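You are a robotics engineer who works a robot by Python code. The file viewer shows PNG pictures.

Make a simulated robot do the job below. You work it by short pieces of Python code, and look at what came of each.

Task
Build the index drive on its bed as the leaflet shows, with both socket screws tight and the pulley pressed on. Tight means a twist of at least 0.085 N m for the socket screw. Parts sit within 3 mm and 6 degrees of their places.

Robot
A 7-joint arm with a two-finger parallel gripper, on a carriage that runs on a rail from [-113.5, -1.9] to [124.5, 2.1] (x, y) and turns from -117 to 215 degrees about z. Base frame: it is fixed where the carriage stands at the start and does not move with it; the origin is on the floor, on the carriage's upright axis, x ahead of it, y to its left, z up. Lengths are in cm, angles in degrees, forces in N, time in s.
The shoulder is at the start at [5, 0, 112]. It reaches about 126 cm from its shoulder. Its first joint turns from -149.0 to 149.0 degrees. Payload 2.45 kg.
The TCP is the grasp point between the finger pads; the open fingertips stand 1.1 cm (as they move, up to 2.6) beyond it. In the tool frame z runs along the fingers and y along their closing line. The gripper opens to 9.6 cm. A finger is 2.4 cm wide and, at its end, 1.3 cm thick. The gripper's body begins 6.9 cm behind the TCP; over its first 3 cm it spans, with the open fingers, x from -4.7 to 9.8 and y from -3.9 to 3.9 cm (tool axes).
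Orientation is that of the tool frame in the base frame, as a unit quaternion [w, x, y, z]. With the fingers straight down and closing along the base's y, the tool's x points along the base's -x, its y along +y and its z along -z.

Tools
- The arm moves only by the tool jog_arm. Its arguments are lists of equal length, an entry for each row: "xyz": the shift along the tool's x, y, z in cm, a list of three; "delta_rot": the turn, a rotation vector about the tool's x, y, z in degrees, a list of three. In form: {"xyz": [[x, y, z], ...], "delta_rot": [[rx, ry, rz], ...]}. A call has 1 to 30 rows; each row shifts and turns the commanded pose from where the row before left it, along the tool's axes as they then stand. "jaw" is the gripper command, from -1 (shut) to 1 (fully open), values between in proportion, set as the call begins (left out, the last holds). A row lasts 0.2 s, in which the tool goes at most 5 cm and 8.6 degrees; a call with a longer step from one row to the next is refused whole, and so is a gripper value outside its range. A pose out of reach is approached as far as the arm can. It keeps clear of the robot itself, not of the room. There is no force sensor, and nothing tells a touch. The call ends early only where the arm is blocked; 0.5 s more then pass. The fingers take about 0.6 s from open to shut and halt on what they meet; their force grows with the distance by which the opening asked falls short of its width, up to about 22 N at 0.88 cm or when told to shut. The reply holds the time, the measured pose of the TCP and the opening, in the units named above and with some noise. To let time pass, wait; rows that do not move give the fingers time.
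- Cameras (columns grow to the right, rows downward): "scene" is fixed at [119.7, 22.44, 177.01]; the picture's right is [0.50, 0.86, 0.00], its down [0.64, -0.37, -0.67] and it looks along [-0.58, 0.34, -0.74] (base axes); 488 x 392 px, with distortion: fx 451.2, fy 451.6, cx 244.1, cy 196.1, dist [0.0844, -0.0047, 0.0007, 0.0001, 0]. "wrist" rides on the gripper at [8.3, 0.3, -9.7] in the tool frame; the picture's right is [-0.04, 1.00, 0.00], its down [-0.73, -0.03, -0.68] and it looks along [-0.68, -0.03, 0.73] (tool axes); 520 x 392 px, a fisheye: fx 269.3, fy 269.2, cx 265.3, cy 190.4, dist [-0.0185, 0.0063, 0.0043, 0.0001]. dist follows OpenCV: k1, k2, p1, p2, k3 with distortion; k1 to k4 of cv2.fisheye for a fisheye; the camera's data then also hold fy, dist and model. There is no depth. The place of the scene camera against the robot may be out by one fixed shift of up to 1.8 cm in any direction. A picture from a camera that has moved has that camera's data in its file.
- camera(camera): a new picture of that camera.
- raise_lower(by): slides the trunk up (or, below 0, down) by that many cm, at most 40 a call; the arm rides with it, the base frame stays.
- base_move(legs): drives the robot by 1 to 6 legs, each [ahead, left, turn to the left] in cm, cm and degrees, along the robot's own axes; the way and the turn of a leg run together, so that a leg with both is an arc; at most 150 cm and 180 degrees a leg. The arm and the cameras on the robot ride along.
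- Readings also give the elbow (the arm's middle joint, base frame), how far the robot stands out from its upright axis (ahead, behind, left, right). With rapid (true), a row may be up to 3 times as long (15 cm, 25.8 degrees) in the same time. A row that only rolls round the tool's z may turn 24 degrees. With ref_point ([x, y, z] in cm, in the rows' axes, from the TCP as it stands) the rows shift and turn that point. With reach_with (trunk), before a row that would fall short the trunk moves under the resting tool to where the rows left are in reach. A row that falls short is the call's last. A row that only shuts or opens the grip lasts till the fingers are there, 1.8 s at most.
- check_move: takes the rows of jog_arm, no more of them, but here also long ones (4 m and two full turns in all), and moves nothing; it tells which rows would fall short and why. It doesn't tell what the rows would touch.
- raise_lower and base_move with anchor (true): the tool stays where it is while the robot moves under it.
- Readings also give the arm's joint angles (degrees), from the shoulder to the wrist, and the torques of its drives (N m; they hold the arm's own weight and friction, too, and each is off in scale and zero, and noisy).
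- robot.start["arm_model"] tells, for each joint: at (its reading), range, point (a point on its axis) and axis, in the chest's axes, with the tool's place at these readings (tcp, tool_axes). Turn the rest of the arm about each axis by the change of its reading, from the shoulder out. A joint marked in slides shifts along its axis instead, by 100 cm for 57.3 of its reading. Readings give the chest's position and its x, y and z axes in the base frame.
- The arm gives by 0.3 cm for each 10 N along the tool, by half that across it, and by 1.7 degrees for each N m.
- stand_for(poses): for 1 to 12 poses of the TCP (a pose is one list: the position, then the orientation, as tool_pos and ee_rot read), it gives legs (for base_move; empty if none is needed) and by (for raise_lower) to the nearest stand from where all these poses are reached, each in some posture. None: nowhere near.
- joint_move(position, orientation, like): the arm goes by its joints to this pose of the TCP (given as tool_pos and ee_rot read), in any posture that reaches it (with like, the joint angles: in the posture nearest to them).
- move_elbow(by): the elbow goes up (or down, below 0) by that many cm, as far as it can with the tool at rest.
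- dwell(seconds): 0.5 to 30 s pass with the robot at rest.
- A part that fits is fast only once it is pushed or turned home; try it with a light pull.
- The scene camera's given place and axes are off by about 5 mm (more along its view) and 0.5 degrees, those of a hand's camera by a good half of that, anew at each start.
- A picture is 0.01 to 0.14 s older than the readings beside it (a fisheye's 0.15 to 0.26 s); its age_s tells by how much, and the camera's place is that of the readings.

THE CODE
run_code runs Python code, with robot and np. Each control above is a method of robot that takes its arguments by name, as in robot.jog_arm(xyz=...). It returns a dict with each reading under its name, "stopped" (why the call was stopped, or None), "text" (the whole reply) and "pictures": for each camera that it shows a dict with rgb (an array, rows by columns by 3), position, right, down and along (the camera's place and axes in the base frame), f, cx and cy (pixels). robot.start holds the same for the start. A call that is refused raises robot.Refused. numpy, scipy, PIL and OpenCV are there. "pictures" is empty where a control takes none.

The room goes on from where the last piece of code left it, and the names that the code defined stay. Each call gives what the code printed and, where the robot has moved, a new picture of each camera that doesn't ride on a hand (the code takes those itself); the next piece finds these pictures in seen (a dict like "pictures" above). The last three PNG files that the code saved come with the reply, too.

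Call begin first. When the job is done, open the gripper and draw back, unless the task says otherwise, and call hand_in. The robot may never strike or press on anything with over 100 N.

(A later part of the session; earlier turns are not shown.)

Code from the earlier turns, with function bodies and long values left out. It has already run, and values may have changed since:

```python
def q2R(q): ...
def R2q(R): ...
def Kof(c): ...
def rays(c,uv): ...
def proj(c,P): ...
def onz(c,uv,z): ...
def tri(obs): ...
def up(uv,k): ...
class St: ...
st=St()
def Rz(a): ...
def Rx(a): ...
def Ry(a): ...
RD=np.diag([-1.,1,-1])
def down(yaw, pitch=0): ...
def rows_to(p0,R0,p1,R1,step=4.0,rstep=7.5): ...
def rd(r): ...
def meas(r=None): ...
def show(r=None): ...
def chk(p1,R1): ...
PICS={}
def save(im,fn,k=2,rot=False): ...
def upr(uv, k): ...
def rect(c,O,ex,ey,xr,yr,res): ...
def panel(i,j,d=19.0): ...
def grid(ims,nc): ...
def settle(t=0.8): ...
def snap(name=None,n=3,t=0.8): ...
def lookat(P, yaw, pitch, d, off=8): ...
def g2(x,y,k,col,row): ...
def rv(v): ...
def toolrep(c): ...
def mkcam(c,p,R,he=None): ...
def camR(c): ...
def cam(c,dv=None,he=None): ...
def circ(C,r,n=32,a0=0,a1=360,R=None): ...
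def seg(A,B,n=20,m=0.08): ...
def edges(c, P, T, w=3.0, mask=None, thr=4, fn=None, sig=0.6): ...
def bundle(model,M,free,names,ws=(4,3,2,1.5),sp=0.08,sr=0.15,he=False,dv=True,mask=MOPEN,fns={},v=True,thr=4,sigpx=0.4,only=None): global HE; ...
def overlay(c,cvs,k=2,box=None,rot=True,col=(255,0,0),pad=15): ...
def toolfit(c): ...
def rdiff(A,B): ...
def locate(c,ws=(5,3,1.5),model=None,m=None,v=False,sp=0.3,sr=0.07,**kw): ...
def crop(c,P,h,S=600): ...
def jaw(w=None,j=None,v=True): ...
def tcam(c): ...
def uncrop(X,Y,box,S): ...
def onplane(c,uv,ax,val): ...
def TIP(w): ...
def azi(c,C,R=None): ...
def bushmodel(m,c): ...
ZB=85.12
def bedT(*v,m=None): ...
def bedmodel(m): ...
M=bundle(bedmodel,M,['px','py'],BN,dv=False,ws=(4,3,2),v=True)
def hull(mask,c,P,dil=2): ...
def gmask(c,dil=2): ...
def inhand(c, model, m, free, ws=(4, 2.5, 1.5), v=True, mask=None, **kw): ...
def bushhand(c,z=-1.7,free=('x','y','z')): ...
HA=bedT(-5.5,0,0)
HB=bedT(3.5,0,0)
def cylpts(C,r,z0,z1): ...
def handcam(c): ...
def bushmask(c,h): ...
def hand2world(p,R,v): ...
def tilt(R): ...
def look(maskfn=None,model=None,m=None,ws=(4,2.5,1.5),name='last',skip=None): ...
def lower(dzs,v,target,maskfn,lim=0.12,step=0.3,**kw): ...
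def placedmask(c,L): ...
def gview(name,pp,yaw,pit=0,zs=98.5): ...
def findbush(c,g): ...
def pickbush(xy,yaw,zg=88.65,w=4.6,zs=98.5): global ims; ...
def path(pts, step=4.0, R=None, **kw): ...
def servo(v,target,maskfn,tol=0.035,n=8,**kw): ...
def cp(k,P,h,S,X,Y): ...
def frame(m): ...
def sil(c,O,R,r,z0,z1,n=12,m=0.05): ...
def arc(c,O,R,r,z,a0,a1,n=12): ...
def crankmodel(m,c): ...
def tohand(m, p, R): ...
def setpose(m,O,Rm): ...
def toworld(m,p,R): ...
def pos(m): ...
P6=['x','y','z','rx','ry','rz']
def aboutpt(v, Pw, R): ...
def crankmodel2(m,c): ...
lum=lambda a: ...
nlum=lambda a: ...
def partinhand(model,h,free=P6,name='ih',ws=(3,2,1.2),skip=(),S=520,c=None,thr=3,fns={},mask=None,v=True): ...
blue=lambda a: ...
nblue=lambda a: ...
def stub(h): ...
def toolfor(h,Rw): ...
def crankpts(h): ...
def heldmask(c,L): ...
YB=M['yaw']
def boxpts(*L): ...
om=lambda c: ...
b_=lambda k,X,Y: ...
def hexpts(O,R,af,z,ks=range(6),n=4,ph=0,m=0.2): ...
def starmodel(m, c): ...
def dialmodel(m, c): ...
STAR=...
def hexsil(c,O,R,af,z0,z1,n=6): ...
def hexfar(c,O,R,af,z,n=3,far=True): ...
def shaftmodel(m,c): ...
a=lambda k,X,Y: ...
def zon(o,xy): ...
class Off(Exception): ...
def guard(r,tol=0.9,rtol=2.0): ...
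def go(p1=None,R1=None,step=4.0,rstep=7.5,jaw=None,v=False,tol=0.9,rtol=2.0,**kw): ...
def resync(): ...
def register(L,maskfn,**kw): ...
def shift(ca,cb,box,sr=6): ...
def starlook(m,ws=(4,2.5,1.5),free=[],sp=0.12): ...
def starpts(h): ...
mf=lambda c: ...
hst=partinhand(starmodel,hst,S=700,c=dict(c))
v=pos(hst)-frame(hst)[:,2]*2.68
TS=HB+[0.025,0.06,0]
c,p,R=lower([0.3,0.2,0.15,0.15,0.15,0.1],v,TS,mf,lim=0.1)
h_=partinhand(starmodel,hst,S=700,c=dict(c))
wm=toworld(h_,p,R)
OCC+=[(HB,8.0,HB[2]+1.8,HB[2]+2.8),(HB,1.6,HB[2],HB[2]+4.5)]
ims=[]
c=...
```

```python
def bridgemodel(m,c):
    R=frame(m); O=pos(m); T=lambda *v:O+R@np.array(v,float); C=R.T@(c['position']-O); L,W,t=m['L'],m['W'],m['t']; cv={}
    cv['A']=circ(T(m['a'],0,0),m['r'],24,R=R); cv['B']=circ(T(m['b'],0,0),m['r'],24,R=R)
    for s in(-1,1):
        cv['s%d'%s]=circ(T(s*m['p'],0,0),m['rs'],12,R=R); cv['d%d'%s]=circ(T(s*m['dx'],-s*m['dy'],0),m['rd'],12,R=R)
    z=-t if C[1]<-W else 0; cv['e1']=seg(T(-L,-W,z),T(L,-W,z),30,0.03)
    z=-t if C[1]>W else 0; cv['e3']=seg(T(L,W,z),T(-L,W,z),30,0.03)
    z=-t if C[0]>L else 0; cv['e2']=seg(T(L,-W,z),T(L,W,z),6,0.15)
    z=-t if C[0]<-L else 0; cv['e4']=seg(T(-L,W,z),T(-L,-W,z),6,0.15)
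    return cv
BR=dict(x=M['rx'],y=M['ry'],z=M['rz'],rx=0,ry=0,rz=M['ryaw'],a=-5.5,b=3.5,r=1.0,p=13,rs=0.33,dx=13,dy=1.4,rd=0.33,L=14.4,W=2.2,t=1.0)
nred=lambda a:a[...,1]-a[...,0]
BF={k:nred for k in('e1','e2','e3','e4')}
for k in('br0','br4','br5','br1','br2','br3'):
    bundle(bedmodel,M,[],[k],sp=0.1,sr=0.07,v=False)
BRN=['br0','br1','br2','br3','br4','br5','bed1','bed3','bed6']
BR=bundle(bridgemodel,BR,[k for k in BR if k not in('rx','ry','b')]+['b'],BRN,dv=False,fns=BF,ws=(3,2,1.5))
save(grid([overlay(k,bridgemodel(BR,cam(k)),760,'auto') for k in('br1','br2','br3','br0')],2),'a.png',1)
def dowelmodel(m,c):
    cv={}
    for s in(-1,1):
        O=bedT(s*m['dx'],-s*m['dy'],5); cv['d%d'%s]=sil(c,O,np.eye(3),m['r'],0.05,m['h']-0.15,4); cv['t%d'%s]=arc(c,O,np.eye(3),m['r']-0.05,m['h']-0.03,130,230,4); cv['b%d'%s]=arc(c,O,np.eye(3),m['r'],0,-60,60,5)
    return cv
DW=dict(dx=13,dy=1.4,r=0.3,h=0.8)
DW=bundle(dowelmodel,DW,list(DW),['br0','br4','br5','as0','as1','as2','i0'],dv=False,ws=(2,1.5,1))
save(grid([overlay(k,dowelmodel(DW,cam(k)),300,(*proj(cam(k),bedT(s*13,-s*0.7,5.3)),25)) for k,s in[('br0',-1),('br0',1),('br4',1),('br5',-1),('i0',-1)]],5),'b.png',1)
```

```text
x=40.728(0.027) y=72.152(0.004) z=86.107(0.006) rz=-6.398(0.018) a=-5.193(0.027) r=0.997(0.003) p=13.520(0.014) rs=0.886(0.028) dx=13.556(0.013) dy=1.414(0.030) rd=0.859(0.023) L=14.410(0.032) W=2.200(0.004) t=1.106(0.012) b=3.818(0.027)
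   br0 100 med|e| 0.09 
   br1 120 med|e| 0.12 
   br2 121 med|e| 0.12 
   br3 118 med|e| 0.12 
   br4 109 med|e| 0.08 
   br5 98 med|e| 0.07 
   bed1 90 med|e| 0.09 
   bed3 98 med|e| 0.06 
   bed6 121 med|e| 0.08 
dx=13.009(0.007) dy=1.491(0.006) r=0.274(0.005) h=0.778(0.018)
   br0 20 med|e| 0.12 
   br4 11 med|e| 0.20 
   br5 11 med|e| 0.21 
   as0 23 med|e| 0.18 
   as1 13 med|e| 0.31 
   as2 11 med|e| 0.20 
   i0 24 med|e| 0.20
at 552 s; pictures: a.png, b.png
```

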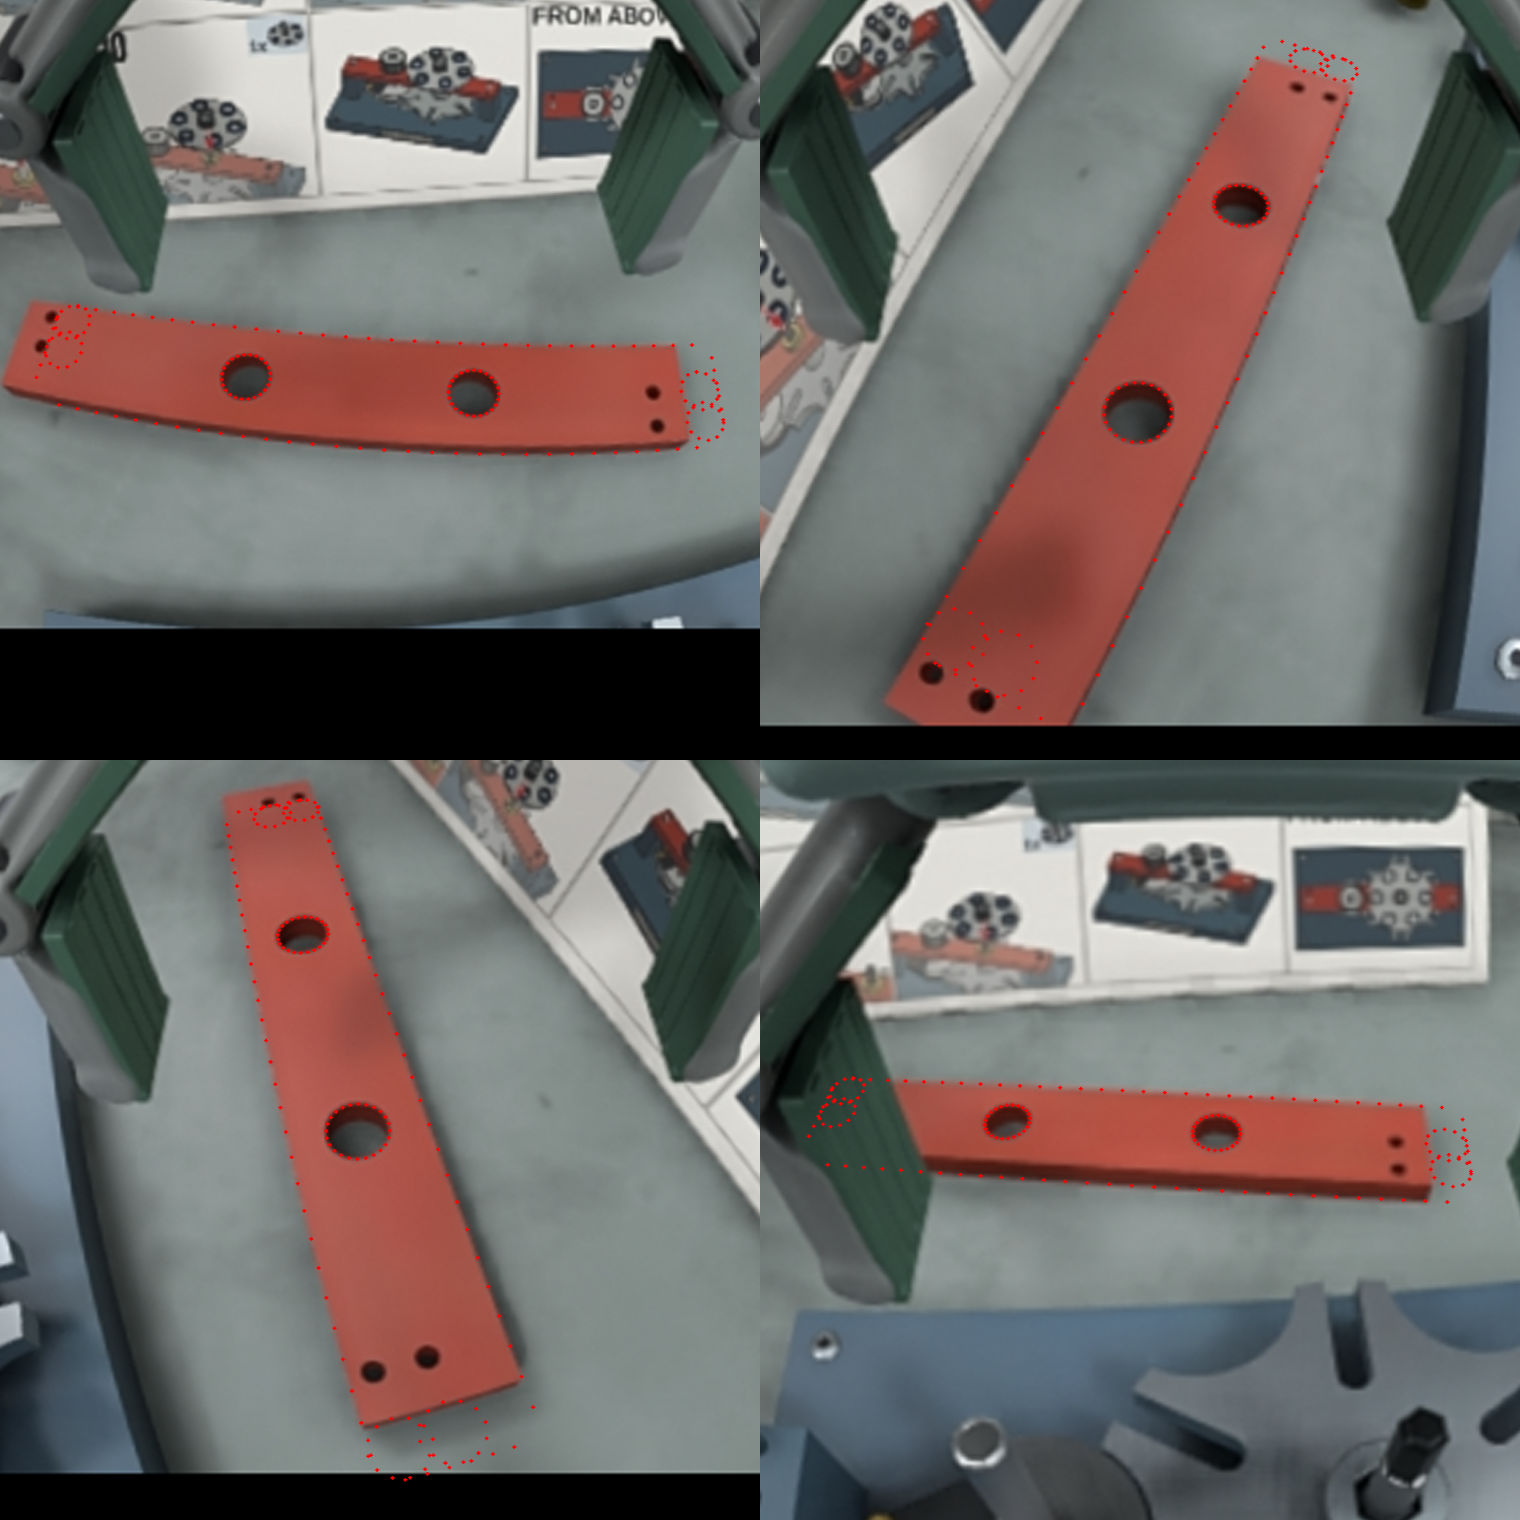

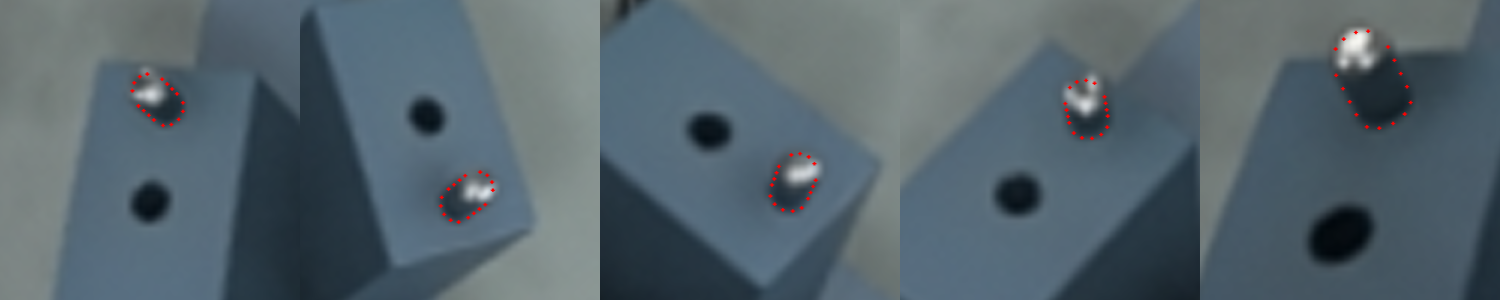

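```python
O=np.array([M['rx'],M['ry'],0])+Rz(M['ryaw'])@[-2,0,0]
BR=dict(x=O[0],y=O[1],z=86.11,rx=0,ry=0,rz=173.6,a=-5.5,b=3.5,r=1.0,p=13,rs=0.33,dx=13,dy=1.5,rd=0.33,L=14.4,W=2.2,t=1.0)
BR=bundle(bridgemodel,BR,[k for k in BR if k not in('rx','ry','t')],BRN,dv=False,fns=BF,ws=(3,2,1.5))
save(grid([overlay(k,bridgemodel(BR,cam(k)),760,'auto') for k in('br1','br3')],2),'a.png',1)
# rack
P=[tri([(cam('br4'),g2(402,1365,1.45,0,2)),(cam('br0'),g2(617,293,1.45,0,0)),cp('cr0',(70,79,88),110,760,422,721)])]; print(P)
```

```text
x=39.047(0.004) y=72.331(0.003) z=86.105(0.005) rz=173.618(0.015) a=-5.508(0.007) b=3.502(0.007) r=0.997(0.003) p=13.016(0.007) rs=0.297(0.004) dx=13.021(0.007) dy=1.498(0.007) rd=0.285(0.004) L=14.422(0.008) W=2.214(0.003)
   br0 123 med|e| 0.12 
   br1 168 med|e| 0.08 
   br2 160 med|e| 0.15 
   br3 168 med|e| 0.12 
   br4 138 med|e| 0.08 
   br5 147 med|e| 0.12 
   bed1 131 med|e| 0.12 
   bed3 145 med|e| 0.10 
   bed6 167 med|e| 0.09 
[(array([70.392, 69.192, 87.467]), [0.1, 0.19, 0.48])]
at 552 s; pictures: a.png
```

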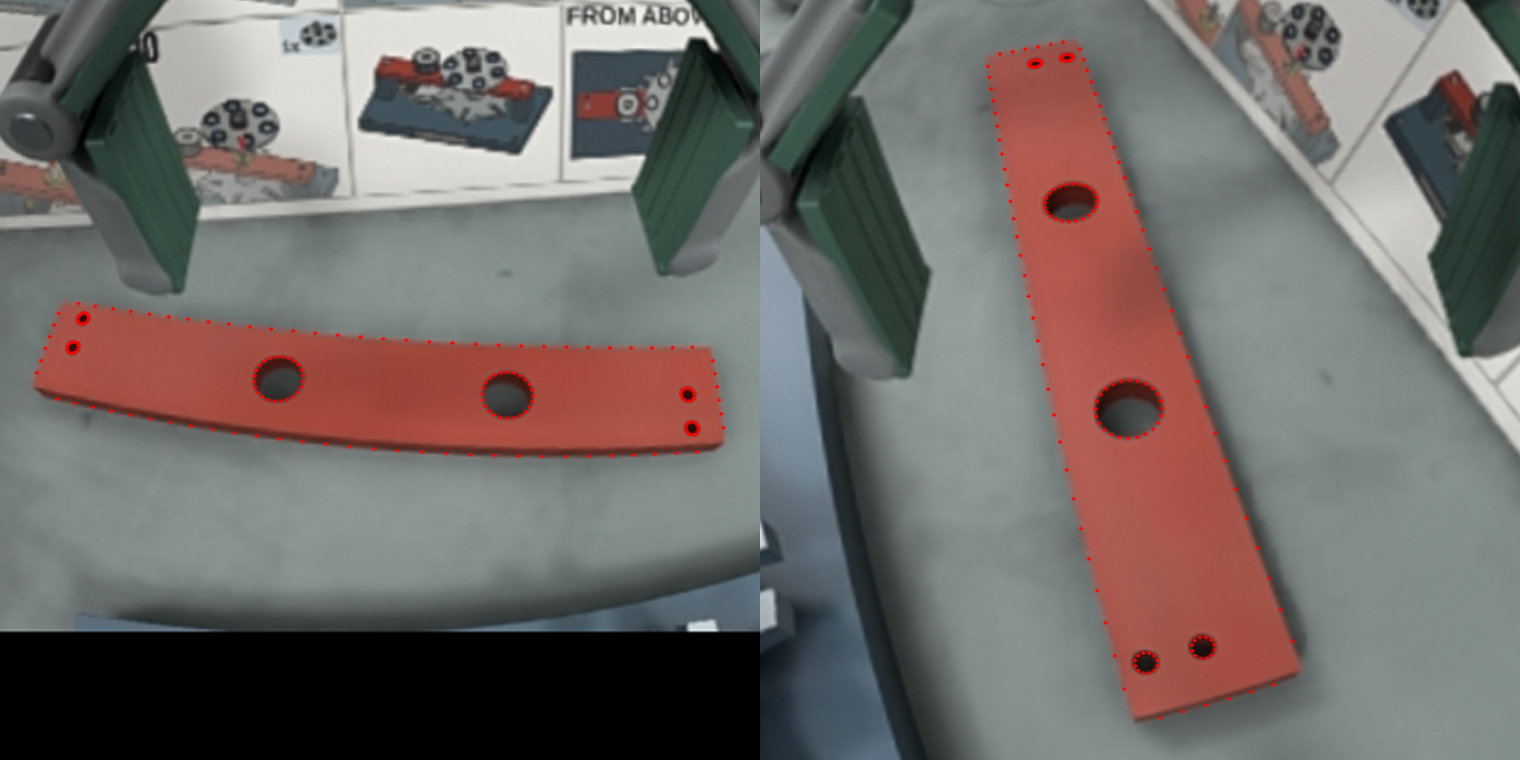

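```python
BR.update(a=-5.5,b=3.5,p=13,dx=13,dy=1.5,L=14.41,W=2.205,t=1.0,z=86.11)
Gb=pos(BR)+Rz(BR['rz'])@[0.05,0,0]
gview('g',(Gb[0],Gb[1],94),BR['rz'],zs=103); jaw(6.4)
def partlook(model,m,ws=(4,2.5,1.5),free=[],sp=0.12,fns={},skip=()):
    c=snap('last'); c['mask']=gmask(c,1); c['skip']=skip; m=bundle(model,m,free,[c],sp=sp,sr=0.07,ws=ws,fns=fns); p,R=toolfit(c); print(p-st.p,rdiff(R,st.R)); return c,p,R
go([Gb[0],Gb[1],90.0],step=1.5); c,p,R=partlook(bridgemodel,BR,fns=BF)
zg=ZB+0.15+TIP(4.4)
go(np.array([Gb[0],Gb[1],zg])-(p-st.p),step=0.7); c,p,R=partlook(bridgemodel,BR,fns=BF); hb=tohand(BR,p,R); print({k:round(hb[k],3) for k in P6},zg)
save(overlay(c,bridgemodel(BR,cam(c)),2),'a.png',1)
```

```text
grip 6.36 

    124 med|e| 0.11 [-0.032  0.05  -0.02   0.006  0.048  0.014]
[-0.109 -0.1   -0.019] [ 0.078 -0.331 -0.023]

    118 med|e| 0.10 [-0.084  0.027  0.016 -0.002  0.009  0.045]
[-0.085  0.04  -0.004] [ 0.102 -0.33  -0.041]
{'x': np.float64(-0.033), 'y': np.float64(0.145), 'z': np.float64(-1.583), 'rx': np.float64(0.138), 'ry': np.float64(-0.317), 'rz': np.float64(0.041)} 87.67800000000001
at 561 s; pictures: scene, a.png
```

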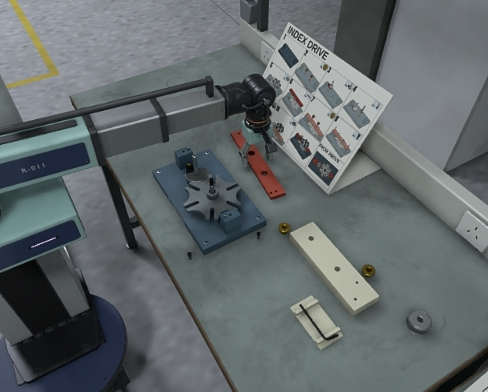

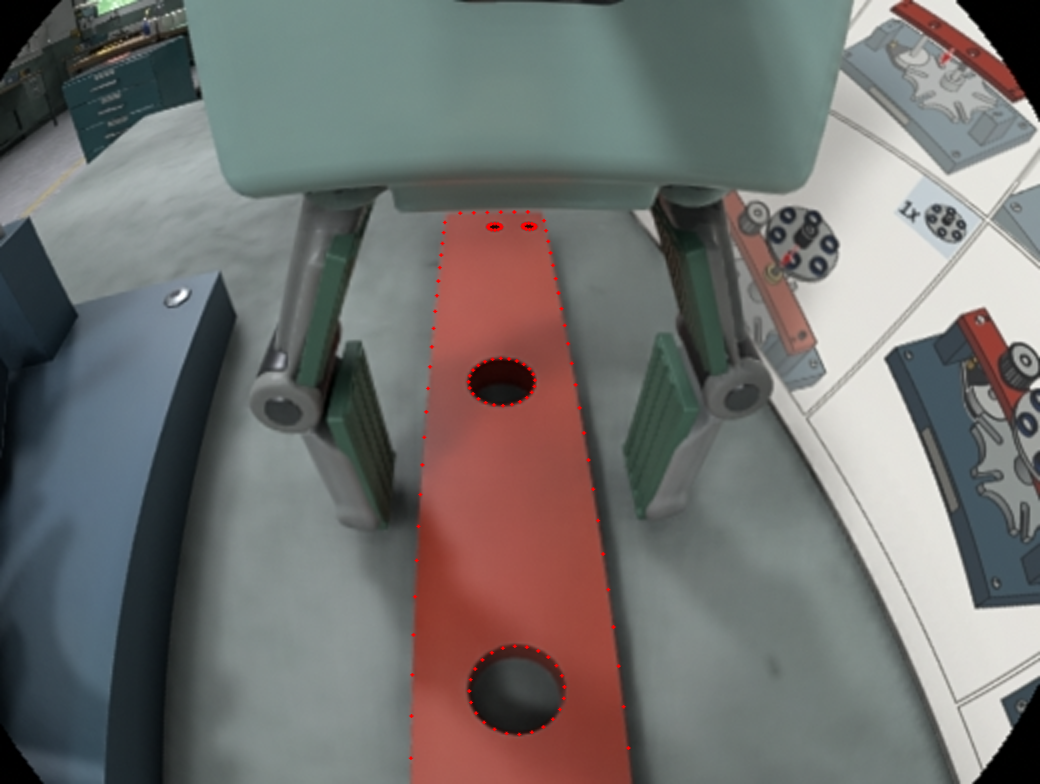

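```python
go(st.p+st.R@RD@[0,0.1,0]); ims=[]; jaw(4.9); jaw(j=-1); hb['y']=0
hb=partinhand(bridgemodel,hb,S=700,fns=BF)
go(st.p+[0,0,2],step=0.5,v=True); hb=partinhand(bridgemodel,hb,S=700,ws=(4,3,2,1.2),fns=BF); print(st.last['joint torques'],st.last['grip_width'])
save(grid(ims,2),'a.png',1)
```

```text
grip 4.89 
grip 4.38 
x=-0.093(0.008) y=0.000(0.004) z=-1.598(0.015) rx=-0.104(0.522) ry=-0.289(0.077) rz=0.028(0.030)
    110 med|e| 0.13 
t 566.9 pos [39.1  72.47 89.7 ] err [0.004 0.133 0.003] rerr [-0.34  0.02 -0.04] grip 4.38 J [-87.0, 89.5, 7.5, 7.5, -0.1, -89.8, -86.5]  
x=-0.089(0.009) y=-0.001(0.004) z=-1.598(0.015) rx=-0.045(0.524) ry=-0.283(0.078) rz=0.034(0.030)
    110 med|e| 0.17 
[-0.03, 26.28, -0.79, -1.55, 0.14, -0.19, -0.21] 4.38
at 568 s; pictures: scene, a.png
```

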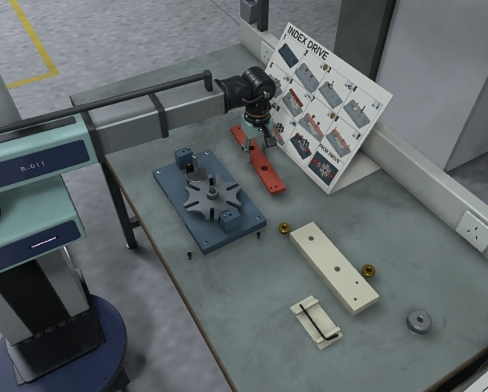

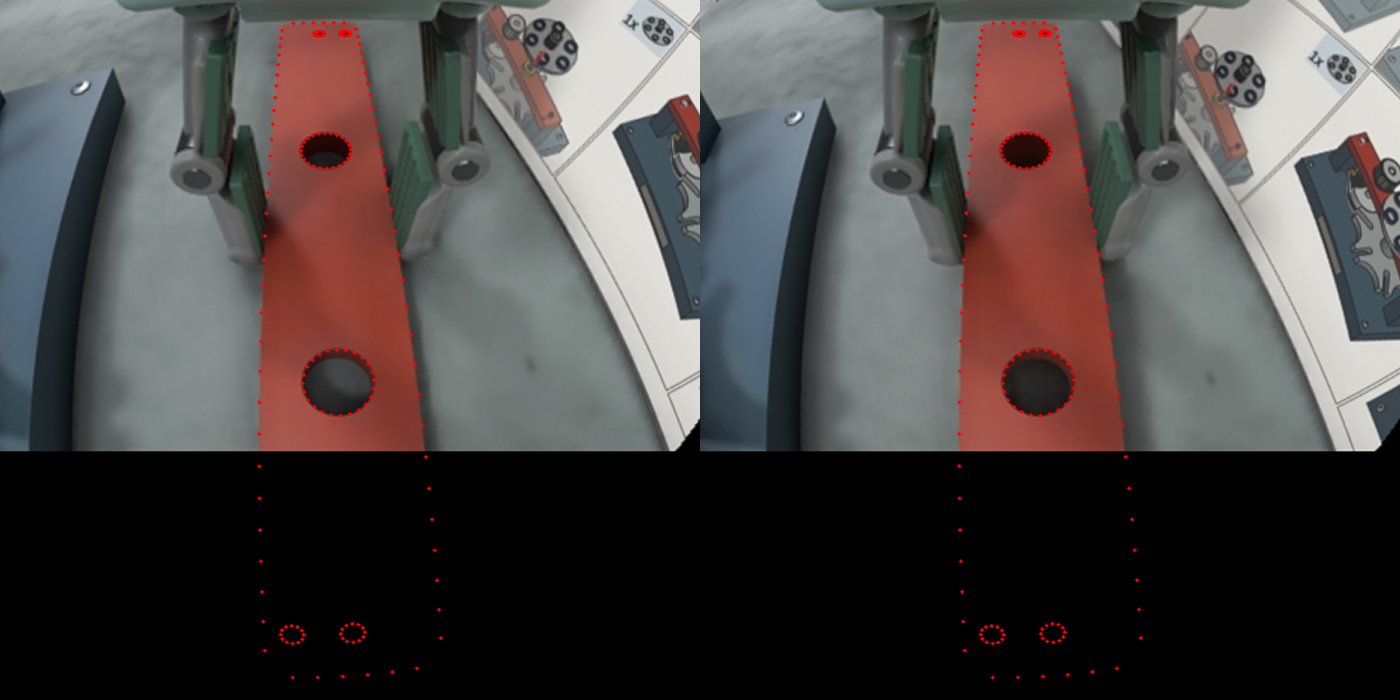

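```python
M0=dict(M); M={k:v for k,v in M.items() if k not in('rx','ry','rz','ryaw','ra','rb','rr')}
for k in('br0','br4','br5'): PICS[k]['mask']=gmask(PICS[k]); PICS[k]['skip']=('hex','hub')
SWD=dict(STAR); SWD.update(x=48.09,y=53.87,z=91.8,rz=31.0)
SWD=bundle(starmodel,SWD,P6,['br0','br4','br5'],dv=False); print(pos(SWD)-HB)
go([st.p[0],st.p[1]-2,96],step=1.5); go([st.p[0],st.p[1]-2,103],step=2); go([44.5,55,103],step=2)
go(R1=down(90),rstep=4); R1=toolfor(hb,Rz(YB)); go(R1=R1,rstep=4,v=True)
def scenemodel(m,c):
    cv=bedmodel(m); cv.pop('A'); cv.pop('B'); s=starmodel(SWD,c); cv.update({'*'+k:v for k,v in s.items() if k not in('hex','hub')}); return cv
def bridgepts(h,x0=-14.45,x1=14.45,n=8):
    xs=np.linspace(x0,x1,n+1); return [pos(h)+np.array([(x,y,z) for x in xs[i:i+2] for y in(-2.25,2.25) for z in(0,-1)])@frame(h).T for i in range(n)]
OCC_ALL=list(OCC); OCC=[o for o in OCC_ALL if o[1]!=8.0]
BT=bedT(0,0,6.0)
mf=lambda c:heldmask(c,bridgepts(hb)); KWs=dict(model=scenemodel)
go(aboutpt(pos(hb),BT+[0,0,6],R1),step=1.5); c,p,R=look(mf,**KWs)
ims=[]; hb=partinhand(bridgemodel,hb,S=700,fns=BF,c=dict(c)); wm=toworld(hb,p,R); print(pos(wm)-BT,[round(wm[k],2) for k in P6],c['dv'])
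save(overlay(c,scenemodel(M,cam(c)),2),'a.png',1)
```

```text
x=48.083(0.007) y=53.912(0.006) z=91.836(0.019) rx=-0.244(0.159) ry=-0.161(0.148) rz=31.015(0.039)
   br0 135 med|e| 0.10 
   br4 116 med|e| 0.07 
   br5 79 med|e| 0.17 
[0.02  0.111 4.517]
t 582.5 pos [ 44.48  54.95 103.11] err [-0.02 -0.05  0.11] rerr [-0.04 -0.05 -0.05] grip 4.38 J [-80.3, 103.0, 3.1, 3.1, 0.2, -103.0, 79.3]  
x=-0.088(0.009) y=-0.003(0.004) z=-1.611(0.015) rx=0.449(0.536) ry=-0.336(0.079) rz=0.038(0.030)
    110 med|e| 0.16 
[-0.012  0.041  6.01 ] [np.float64(44.55), np.float64(53.77), np.float64(99.33), np.float64(0.45), np.float64(-0.14), np.float64(1.17)] [-0.06  -0.012 -0.107  0.006  0.001  0.016]
at 584 s; pictures: scene, a.png
```

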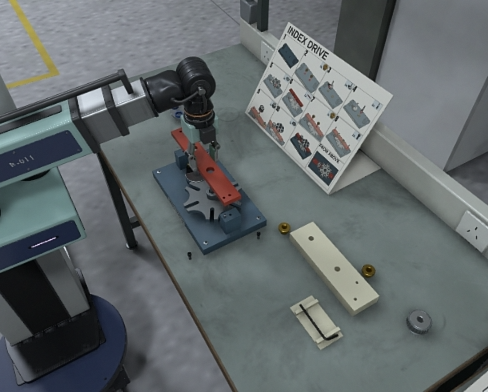

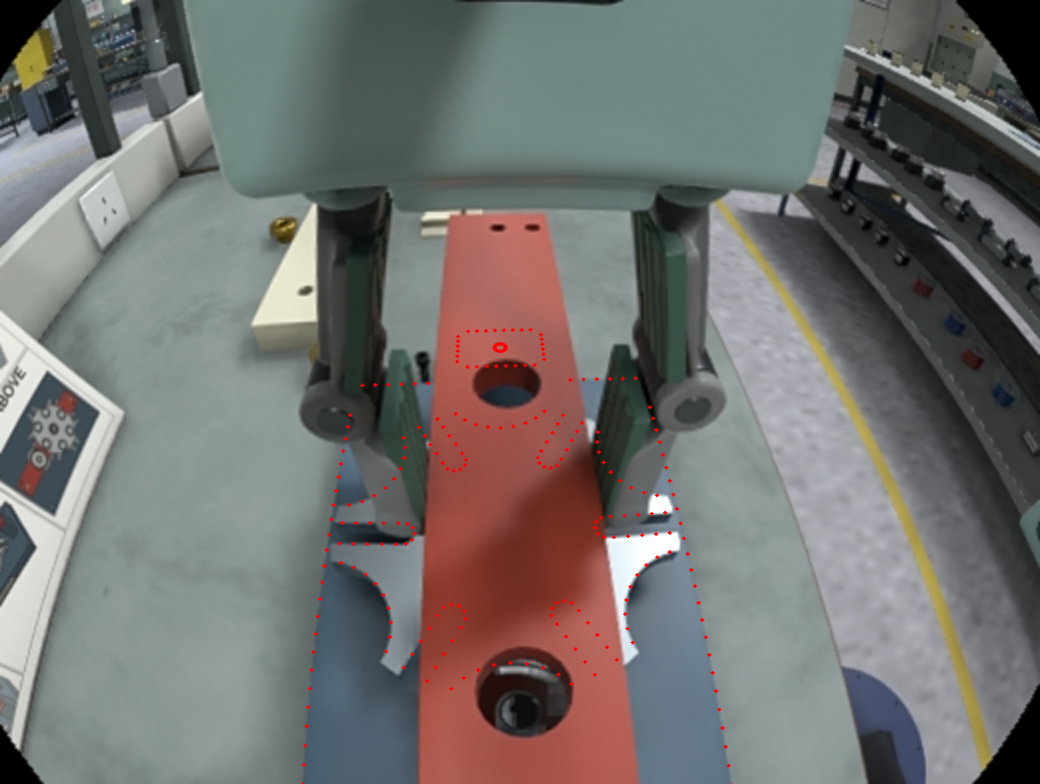

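```python
hb.update(rx=0,y=0,x=-0.09,z=-1.60,ry=-0.3,rz=0.03); v=pos(hb)
c,p,R=lower([1.2,1.2,1.2,1.0],v,BT,mf,lim=0.2,step=0.6,**KWs)
wm=toworld(hb,p,R); print([round(wm[k],2) for k in P6])
c,p,R=servo(v,BT+[0,0,1.1],mf,tol=0.03,**KWs)
ims=[]; h_=partinhand(bridgemodel,hb,S=700,fns=BF,c=dict(c)); wm=toworld(hb,p,R); print(pos(wm)-BT,[round(wm[k],2) for k in P6],c['dv'])
save(overlay(c,scenemodel(M,cam(c)),2),'a.png',1)
```

```text
down 1.20 pt [-0.032 -0.013  4.791] lag -0.032 tilt [0.04 0.31] tq 20.16 grip 4.38
  down 1.20 pt [-0.064 -0.032  3.627] lag 0.004 tilt [0.02 0.27] tq 19.73 grip 4.38
  down 1.20 pt [-0.012 -0.062  2.373] lag -0.051 tilt [-0.02  0.24] tq 20.32 grip 4.38
  down 1.00 pt [-0.007 -0.038  1.402] lag -0.021 tilt [0.04 0.24] tq 19.87 grip 4.38
[np.float64(44.56), np.float64(53.69), np.float64(94.72), np.float64(0.05), np.float64(-0.06), np.float64(1.21)]
  servo err [-0.004 -0.029  0.293] tilt [0.03 0.25]
  servo err [ 0.001 -0.02  -0.051] tilt [0.07 0.27]
x=-0.105(0.008) y=-0.002(0.004) z=-1.599(0.015) rx=0.403(0.533) ry=-0.317(0.077) rz=0.038(0.030)
    104 med|e| 0.15 
[ 0.001 -0.02   1.049] [np.float64(44.57), np.float64(53.71), np.float64(94.37), np.float64(0.07), np.float64(-0.03), np.float64(1.22)] [ 0.001  0.098  0.072 -0.016  0.004  0.024]
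at 592 s; pictures: scene, a.png
```

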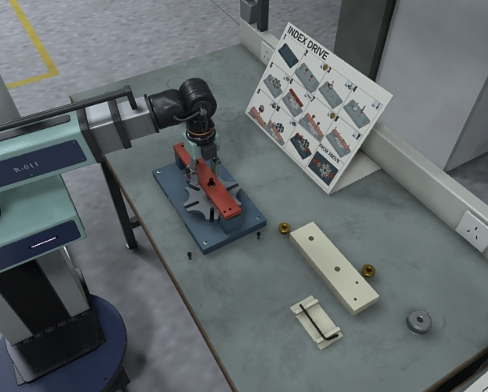

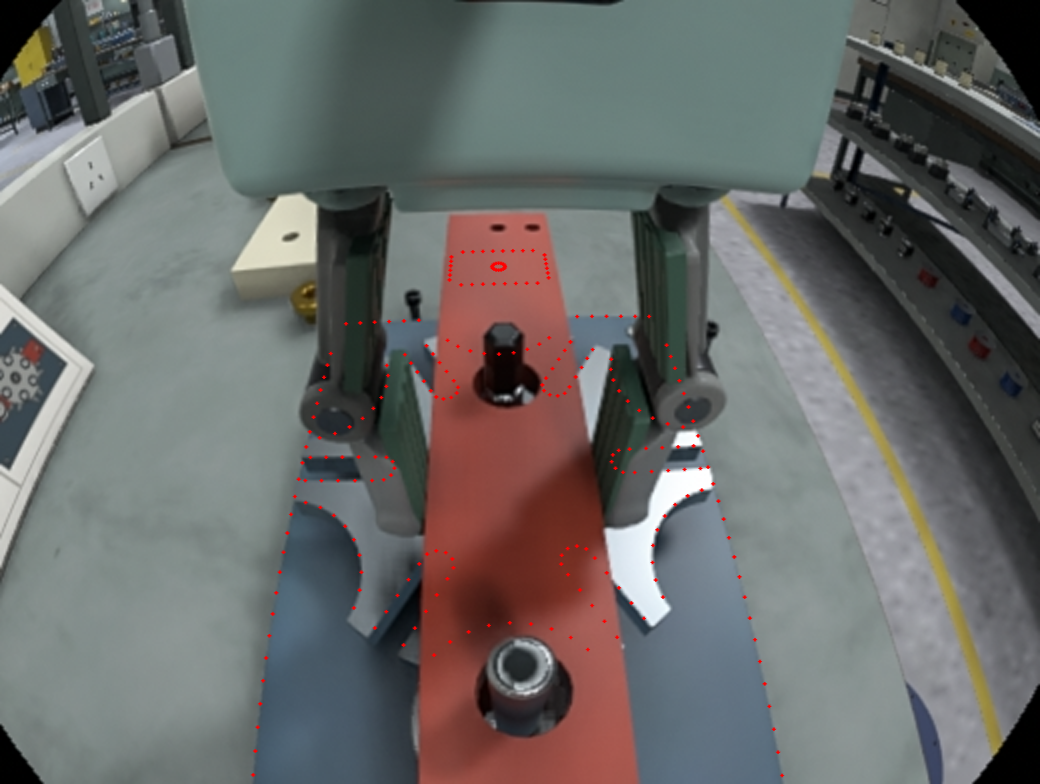

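```python
go(R1=Rz(-0.1)@st.R)
def lowerpart(dzs,model,h,target,maskfn,lim=0.12,tlim=0.5,fns={},free=P6,**kw):
    global ims
    c,p,R=look(maskfn,**kw); off=p[2]-st.p[2]
    for dz in dzs:
        go(st.p-[0,0,dz],step=0.3); c,p,R=look(maskfn,**kw); lag=p[2]-st.p[2]-off; ims=[]
        h_=partinhand(model,h,free,fns=fns,c=dict(c),v=False,S=700); wm=toworld(h_,p,R)
        print('  down %.2f'%dz,pos(wm)-target,'r',np.round([wm['rx'],wm['ry'],wm['rz']],2),'inhand',pos(h_)-pos(h),'dry %.2f'%(h_['ry']-h['ry']),'lag %.3f'%lag,'tq',st.last['joint torques'][1])
        if lag>lim or abs(h_['ry']-h['ry'])>tlim: print('  contact'); break
    return c,p,R
c,p,R=lowerpart([0.2,0.15,0.15,0.2,0.2,0.15,0.1,0.1],bridgemodel,hb,BT,mf,fns=BF,free=['x','y','z','ry','rz'],**KWs)
save(c,'a.png',2,True)
```

```text
Traceback (most recent call last):
  File "code73", line 12, in <module>
    c,p,R=lowerpart([0.2,0.15,0.15,0.2,0.2,0.15,0.1,0.1],bridgemodel,hb,BT,mf,fns=BF,free=['x','y','z','ry','rz'],**KWs)
          ~~~~~~~~~^^^^^^^^^^^^^^^^^^^^^^^^^^^^^^^^^^^^^^^^^^^^^^^^^^^^^^^^^^^^^^^^^^^^^^^^^^^^^^^^^^^^^^^^^^^^^^^^^^^^^
TypeError: lowerpart() got multiple values for argument 'model'
at 592 s; pictures: scene
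```

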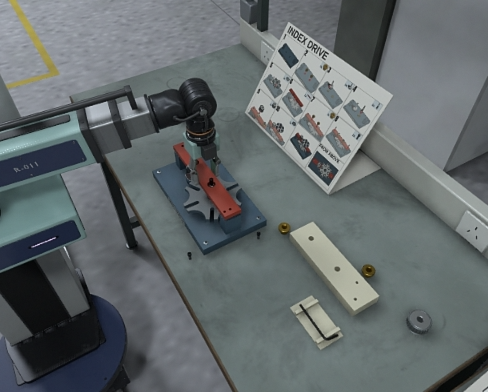

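```python
def lowerpart(dzs,pm,h,target,maskfn,lim=0.12,tlim=0.5,fns={},free=P6,**kw):
    global ims
    c,p,R=look(maskfn,**kw); off=p[2]-st.p[2]; wm=toworld(h,p,R); print('  start',pos(wm)-target,round(wm['rz'],2))
    for dz in dzs:
        go(st.p-[0,0,dz],step=0.3); c,p,R=look(maskfn,**kw); lag=p[2]-st.p[2]-off; ims=[]
        h_=partinhand(pm,h,free,fns=fns,c=dict(c),v=False,S=700); wm=toworld(h_,p,R)
        print('  down %.2f'%dz,pos(wm)-target,'r',np.round([wm['rx'],wm['ry'],wm['rz']],2),'inhand',pos(h_)-pos(h),'dry %.2f'%(h_['ry']-h['ry']),'lag %.3f'%lag,'tq',st.last['joint torques'][1])
        if lag>lim or abs(h_['ry']-h['ry'])>tlim: print('  contact'); break
    return c,p,R
c,p,R=lowerpart([0.2,0.15,0.15,0.2,0.2,0.15,0.1,0.1],bridgemodel,hb,BT,mf,fns=BF,free=['x','y','z','ry','rz'],**KWs)
save(c,'a.png',2,True)
```

```text
start [ 0.004 -0.012  1.105] 1.22
  down 0.20 [-0.002  0.013  0.905] r [-0.02 -0.03  1.15] inhand [-0.004  0.001 -0.005] dry 0.01 lag 0.006 tq 20.0
  down 0.15 [0.006 0.022 0.777] r [-0.01 -0.03  1.2 ] inhand [-0.013 -0.001 -0.001] dry -0.00 lag 0.024 tq 20.48
  down 0.15 [0.003 0.026 0.659] r [-0.03 -0.02  1.11] inhand [-0.017 -0.001 -0.002] dry -0.01 lag 0.056 tq 20.18
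  down 0.20 [0.008 0.029 0.444] r [ 0.   -0.05  1.09] inhand [-0.015 -0.    -0.004] dry -0.02 lag 0.043 tq 20.31
  down 0.20 [-0.03  -0.008  0.247] r [-0.04 -0.08  1.12] inhand [-0.016  0.001 -0.003] dry -0.02 lag 0.045 tq 19.34
  down 0.15 [-0.01  -0.008  0.226] r [-0.2   0.07  1.15] inhand [-0.013  0.002 -0.003] dry -0.01 lag 0.174 tq 16.87
  contact
at 599 s; pictures: scene, a.png
```

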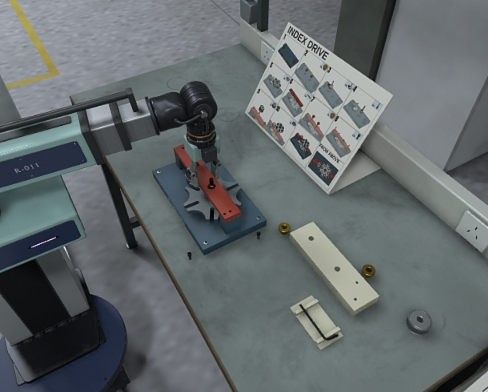

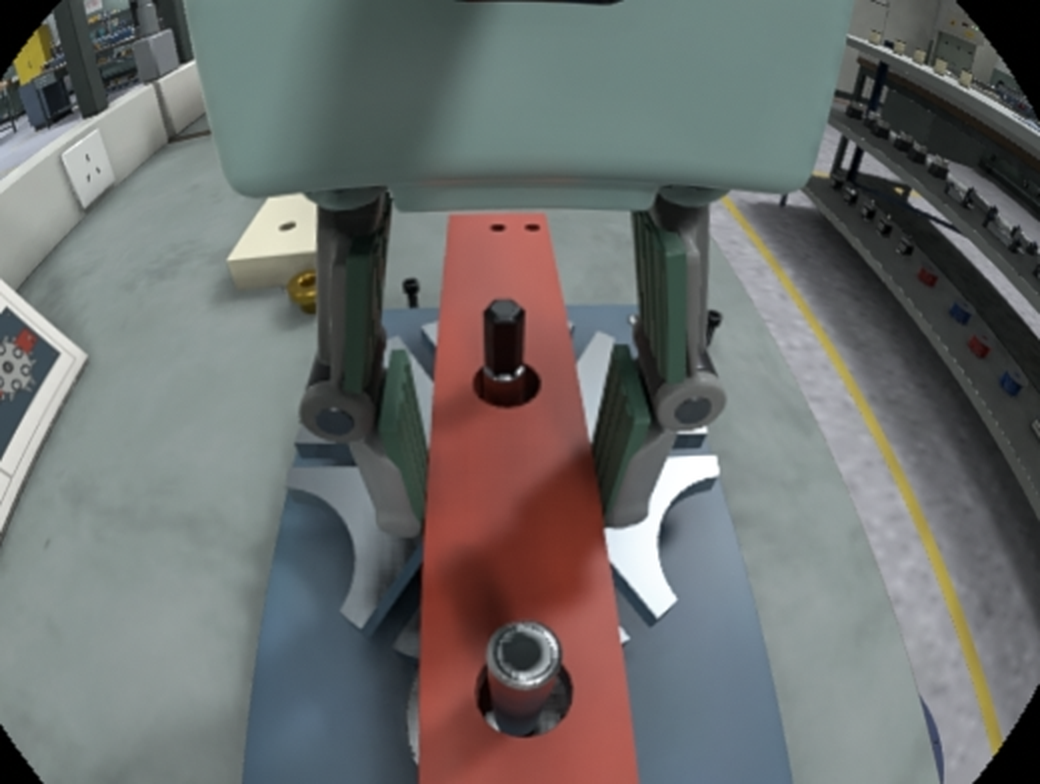

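```python
print('cmd',st.p,'fit',p,'meas',c['meas'][0],'rep',c['trep'][0])
c,p,R=lowerpart([0.12,0.12,0.12],bridgemodel,hb,BT,mf,lim=0.3,fns=BF,free=['x','y','z','ry','rz'],**KWs)
print('cmd',st.p,'fit',p,'meas',c['meas'][0],'rep',c['trep'][0])
```

```text
cmd [44.665 53.763 94.974] fit [44.667 53.73  95.147] meas [44.73 53.84 95.29] rep [44.675 53.663 95.214]
  start [-0.    -0.011  0.234] 1.14
  down 0.12 [-0.013 -0.007  0.222] r [-0.26  0.04  1.15] inhand [-0.014  0.002 -0.006] dry -0.03 lag 0.114 tq 15.46
  down 0.12 [-0.015 -0.006  0.229] r [-0.3   0.08  1.15] inhand [-0.015  0.003  0.002] dry 0.01 lag 0.234 tq 14.46
  down 0.12 [-0.012 -0.005  0.228] r [-0.23  0.07  1.15] inhand [-0.015  0.003  0.004] dry -0.01 lag 0.351 tq 12.93
  contact
cmd [44.665 53.763 94.614] fit [44.667 53.733 95.143] meas [44.73 53.84 95.28] rep [44.676 53.655 95.205]
at 603 s; pictures: scene
```

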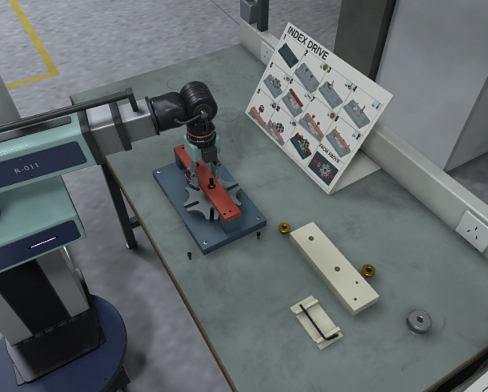

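```python
go(st.p+[0,0,0.5],step=0.3); jaw(4.9); c,p,R=look(mf,**KWs); h_=partinhand(bridgemodel,hb,P6,fns=BF,c=dict(c),ws=(4,3,1.5)); wm=toworld(h_,p,R); print(pos(wm)-BT,[round(wm[k],2) for k in P6])
jaw(6.5); go(st.p+[0,0,7],step=2); jaw(9.6)
BW=dict(BR); BW.update(x=BT[0],y=BT[1],z=BT[2]+0.1,rz=YB)
def om(c):
    m=placedmask(c,OCC); cc=cam(c)
    for P in bridgepts(BW): hull(m,cc,P,2)
    return m
go([48,47,102],down(80)); ims=[]
for i,(pp,yaw,pit) in enumerate([((55,46,97),90,25),((34,47,97),90,25)]):
    c=gview('bs%d'%i,pp,yaw,pit,zs=None); c['mask']=om(c); bundle(scenemodel,M,[],[c],sp=0.15,sr=0.07,v=False,ws=(4,2.5,1.5)); c['mask']=gmask(c); ims.append(overlay(c,bridgemodel(BW,cam(c)),1.5))
save(grid(ims,2),'a.png',1)
save(grid([crop('bs0',bedT(13,-2,5),40,700),crop('bs1',bedT(-13,-2,5),40,700)],2),'b.png',1)
```

```text
grip 4.87 
x=-0.096(0.009) y=0.003(0.004) z=-1.619(0.016) rx=0.044(0.544) ry=-0.343(0.079) rz=0.051(0.031)
    107 med|e| 0.17 
[-0.015 -0.007  0.227] [np.float64(44.55), np.float64(53.73), np.float64(93.55), np.float64(0.06), np.float64(-0.04), np.float64(1.22)]
grip 6.5 
grip 9.54 
EXTRA {'out of reach, approached as far as the arm can': 'row 2 (row 2: joint 3, 4 at its end (1 is at the shoulder); short by 0.9 cm and 4.0 degrees)'}
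time: 613.1
tool_pos: [50.73, 46.75, 102.0]
ee_rot: [0.054, -0.664, 0.743, 0.056]
grip_width: 9.54
joint angles: [-70.5, 104.2, 0.3, 0.3, 2.6, -95.7, -12.6]
joint torques: [-0.05, 16.21, 9.4, 5.59, 0.18, 0.08, -0.24]
elbow: [47.48, 34.1, 121.24]
out of reach, approached as far as the arm can: row 2 (row 2: joint 3, 4 at its end (1 is at the shoulder); short by 0.9 cm and 4.0 degrees)
joints allow a turn about the tool's z of: [180.0, -160.0]
trunk travel left (down, up): [-62.5, 8.5]
robot x, y, heading: [30.28, 0.32, -0.0]
stands out: [115.3, 165.0, 49.8, 21.9]
chest position: [30.37, 0.42, 112.08]
chest axes: [[1.0, 0.0014, 0.0], [-0.0014, 1.0, 0.0], [0.0, 0.0, 1.0]]
cmd [ 55.  46. 102.] err [-4.27  0.75  0.  ] [-16.043   1.55   -6.241]
Traceback (most recent call last):
  File "code76", line 11, in <module>
    c=gview('bs%d'%i,pp,yaw,pit,zs=None); c['mask']=om(c); bundle(scenemodel,M,[],[c],sp=0.15,sr=0.07,v=False,ws=(4,2.5,1.5)); c['mask']=gmask(c); ims.append(overlay(c,bridgemodel(BW,cam(c)),1.5))
  File "code29", line 8, in gview
    go([pp[0],pp[1],max(z,pp[2])],down(yaw,pit),v=False)
    ~~^^^^^^^^^^^^^^^^^^^^^^^^^^^^^^^^^^^^^^^^^^^^^^^^^^
  File "code52", line 18, in go
    guard(r,tol,rtol)
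    ~~~~~^^^^^^^^^^^^
  File "code52", line 10, in guard
    print(r['text']); print('cmd',st.p,'err',p-st.p,rdiff(R,st.R)); raise Off('pose differs')
                                                                    ^^^^^^^^^^^^^^^^^^^^^^^^^
Off: pose differs
at 613 s; pictures: scene
```

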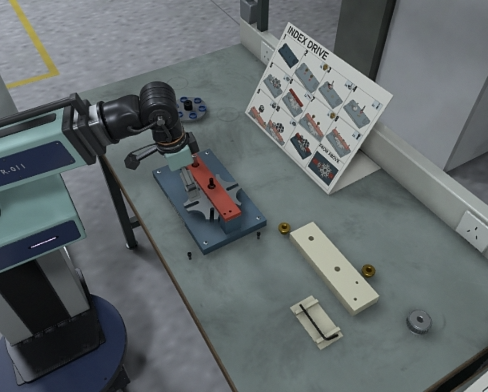

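```python
_go=go
def go(p1=None,R1=None,step=4.0,rstep=7.5,check=True,**kw):
    p1_=st.p.copy() if p1 is None else np.array(p1,float); R1_=st.R.copy() if R1 is None else R1
    if check and (np.linalg.norm(p1_-st.p)>1.0 or np.linalg.norm(rdiff(R1_,st.R))>2):
        X,D=rows_to(st.p,st.R,p1_,R1_,3,6)
        if len(X)>30: X,D=rows_to(st.p,st.R,p1_,R1_,6,12)
        r=robot.check_move(xyz=X,delta_rot=D)
        if 'every row is in reach' not in r: print(r['text']); raise Off('not in reach; not moved')
    return _go(p1,R1,step,rstep,**kw)
resync(); go([48,53,104],down(90))
register([((48,55,104),90),((43,54,104),60),((45,56,104),120),((50,54,104),90)],om,model=scenemodel)
for i,(pp,yaw,pit) in enumerate([((66,53,95),170,25),((24,53,95),10,25)]):
    if i: go([st.p[0],st.p[1],104]); go([45,55,104],down(90))
    c=gview('bs%d'%i,pp,yaw,pit,zs=104); c['mask']=om(c); bundle(scenemodel,M,[],[c],sp=0.15,sr=0.07,v=False,ws=(4,2.5,1.5)); c['mask']=gmask(c); print(c['dv'])
save(grid([crop('bs0',bedT(14,0,5),60,700),crop('bs1',bedT(-14,0,5),60,700)],2),'b.png',1)
```

```text
[-0.078 -0.042  0.046  0.154  0.267 -0.086] [ 0.063 -0.067 -0.095]
[-0.078  0.079  0.073  0.247 -0.109 -0.015] [ 0.041  0.014 -0.094]
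[-0.107  0.089  0.037  0.105  0.237 -0.317] [-0.012  0.006 -0.017]
[-0.098  0.053  0.062  0.062 -0.136 -0.11 ] [-0.018  0.068 -0.116]
applied [-0.09   0.045  0.055  0.142  0.065 -0.132]
[ 0.036  0.095  0.059 -0.092 -0.058 -0.053]
[-0.12  -0.098  0.02  -0.015 -0.061 -0.01 ]
at 637 s; pictures: scene, b.png
```

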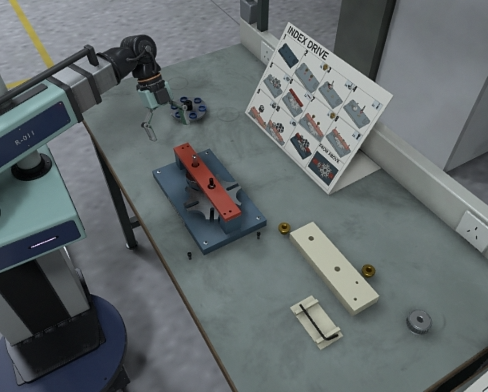

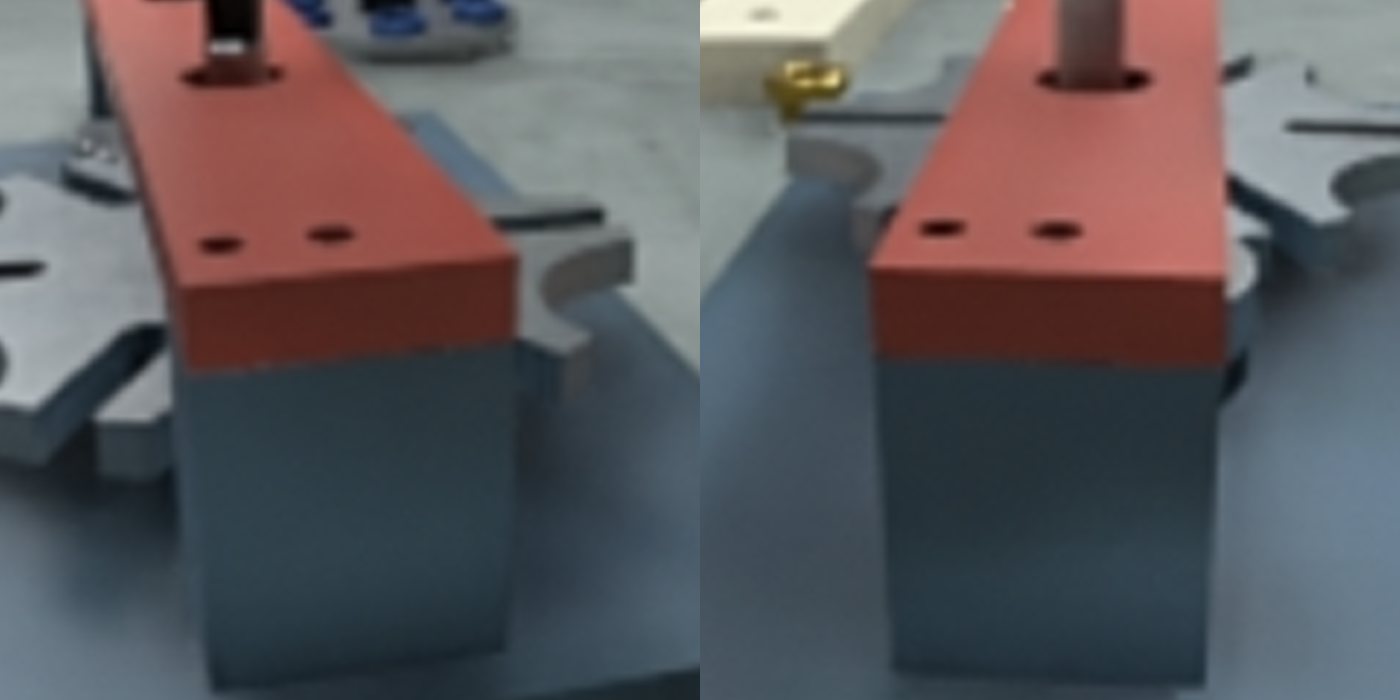

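```python
ZB=84.92; BW['t']=1.2; BW['z']=BT[2]+0.2
go([st.p[0],st.p[1],104]); 
TN=[]
for i,(pp,yaw) in enumerate([((42,54,101.5),40),((44,53,101.5),90),((45,54,101.5),140),((52,55,101.5),180)]):
    go(pp,down(yaw)); c,p,R=look(om,name='tb%d'%i,model=scenemodel); print(p-st.p); TN.append('tb%d'%i)
def shaftsmask(c):
    m=gmask(c); cc=cam(c)
    for H in(HA,HB): hull(m,cc,cylpts(H,0.65,H[2]+6.0,H[2]+9.5),2)
    return m
for k in TN+['bs0','bs1']: PICS[k]['mask']=shaftsmask(PICS[k])
BW=bundle(bridgemodel,BW,P6+['t'],TN+['bs0','bs1'],dv=False,fns=BF); print(pos(BW)-bedT(0,0,0))
def tipsmodel(m,c):
    I=np.eye(3); A=np.array([m['ax'],m['ay'],m['az']]); B=np.array([m['bx'],m['by'],m['bz']]); RB=Rz(m['brz'])
    return dict(at=arc(c,A,I,0.545,-0.02,110,250,10),ash=sil(c,A,I,0.585,-2.0,-0.2,8),top=hexfar(c,B,RB,0.93,-0.02),h1=hexsil(c,B,RB,0.96,-1.8,-0.2))
TP=dict(ax=HA[0],ay=HA[1]+0.06,az=96.73,bx=HB[0]+0.03,by=HB[1]+0.12,bz=96.25,brz=31.1)
for k in TN: PICS[k]['mask']=gmask(PICS[k])
red=lambda a:a[...,0]-a[...,1]
TP=bundle(tipsmodel,TP,list(TP),TN,dv=False,fns={'at':red,'ash':red,'top':lum,'h1':lum},thr=2); print(TP['ax']-HA[0],TP['ay']-HA[1],TP['bx']-HB[0],TP['by']-HB[1])
save(grid([overlay(k,tipsmodel(TP,cam(k)),390,(*proj(cam(k),H+[0,0,8.3]),32)) for H in(HA,HB) for k in TN],4),'a.png',1)
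```

```text
[0.08  0.01  0.023]
[0.063 0.006 0.027]
[-0.021 -0.024  0.011]
[-0.012 -0.075 -0.019]
x=44.535(0.004) y=53.729(0.002) z=93.550(0.004) rx=0.311(0.174) ry=-0.035(0.018) rz=1.171(0.014) t=1.170(0.010)
   tb0 98 med|e| 0.15 
   tb1 145 med|e| 0.14 
   tb2 89 med|e| 0.15 
   tb3 136 med|e| 0.14 
   bs0 85 med|e| 0.29 
   bs1 102 med|e| 0.11 
[-0.029 -0.004  6.232]
ax=39.038(0.008) ay=53.697(0.007) az=96.727(0.014) bx=48.085(0.006) by=53.856(0.006) bz=96.274(0.013) brz=27.651(1.906)
   tb0 38 med|e| 0.19 
   tb1 33 med|e| 0.17 
   tb2 40 med|e| 0.18 
   tb3 46 med|e| 0.15 
-0.026759131859023455 0.07102391163465427 0.021290490604485512 0.05523057700241907
at 648 s; pictures: scene, a.png
```

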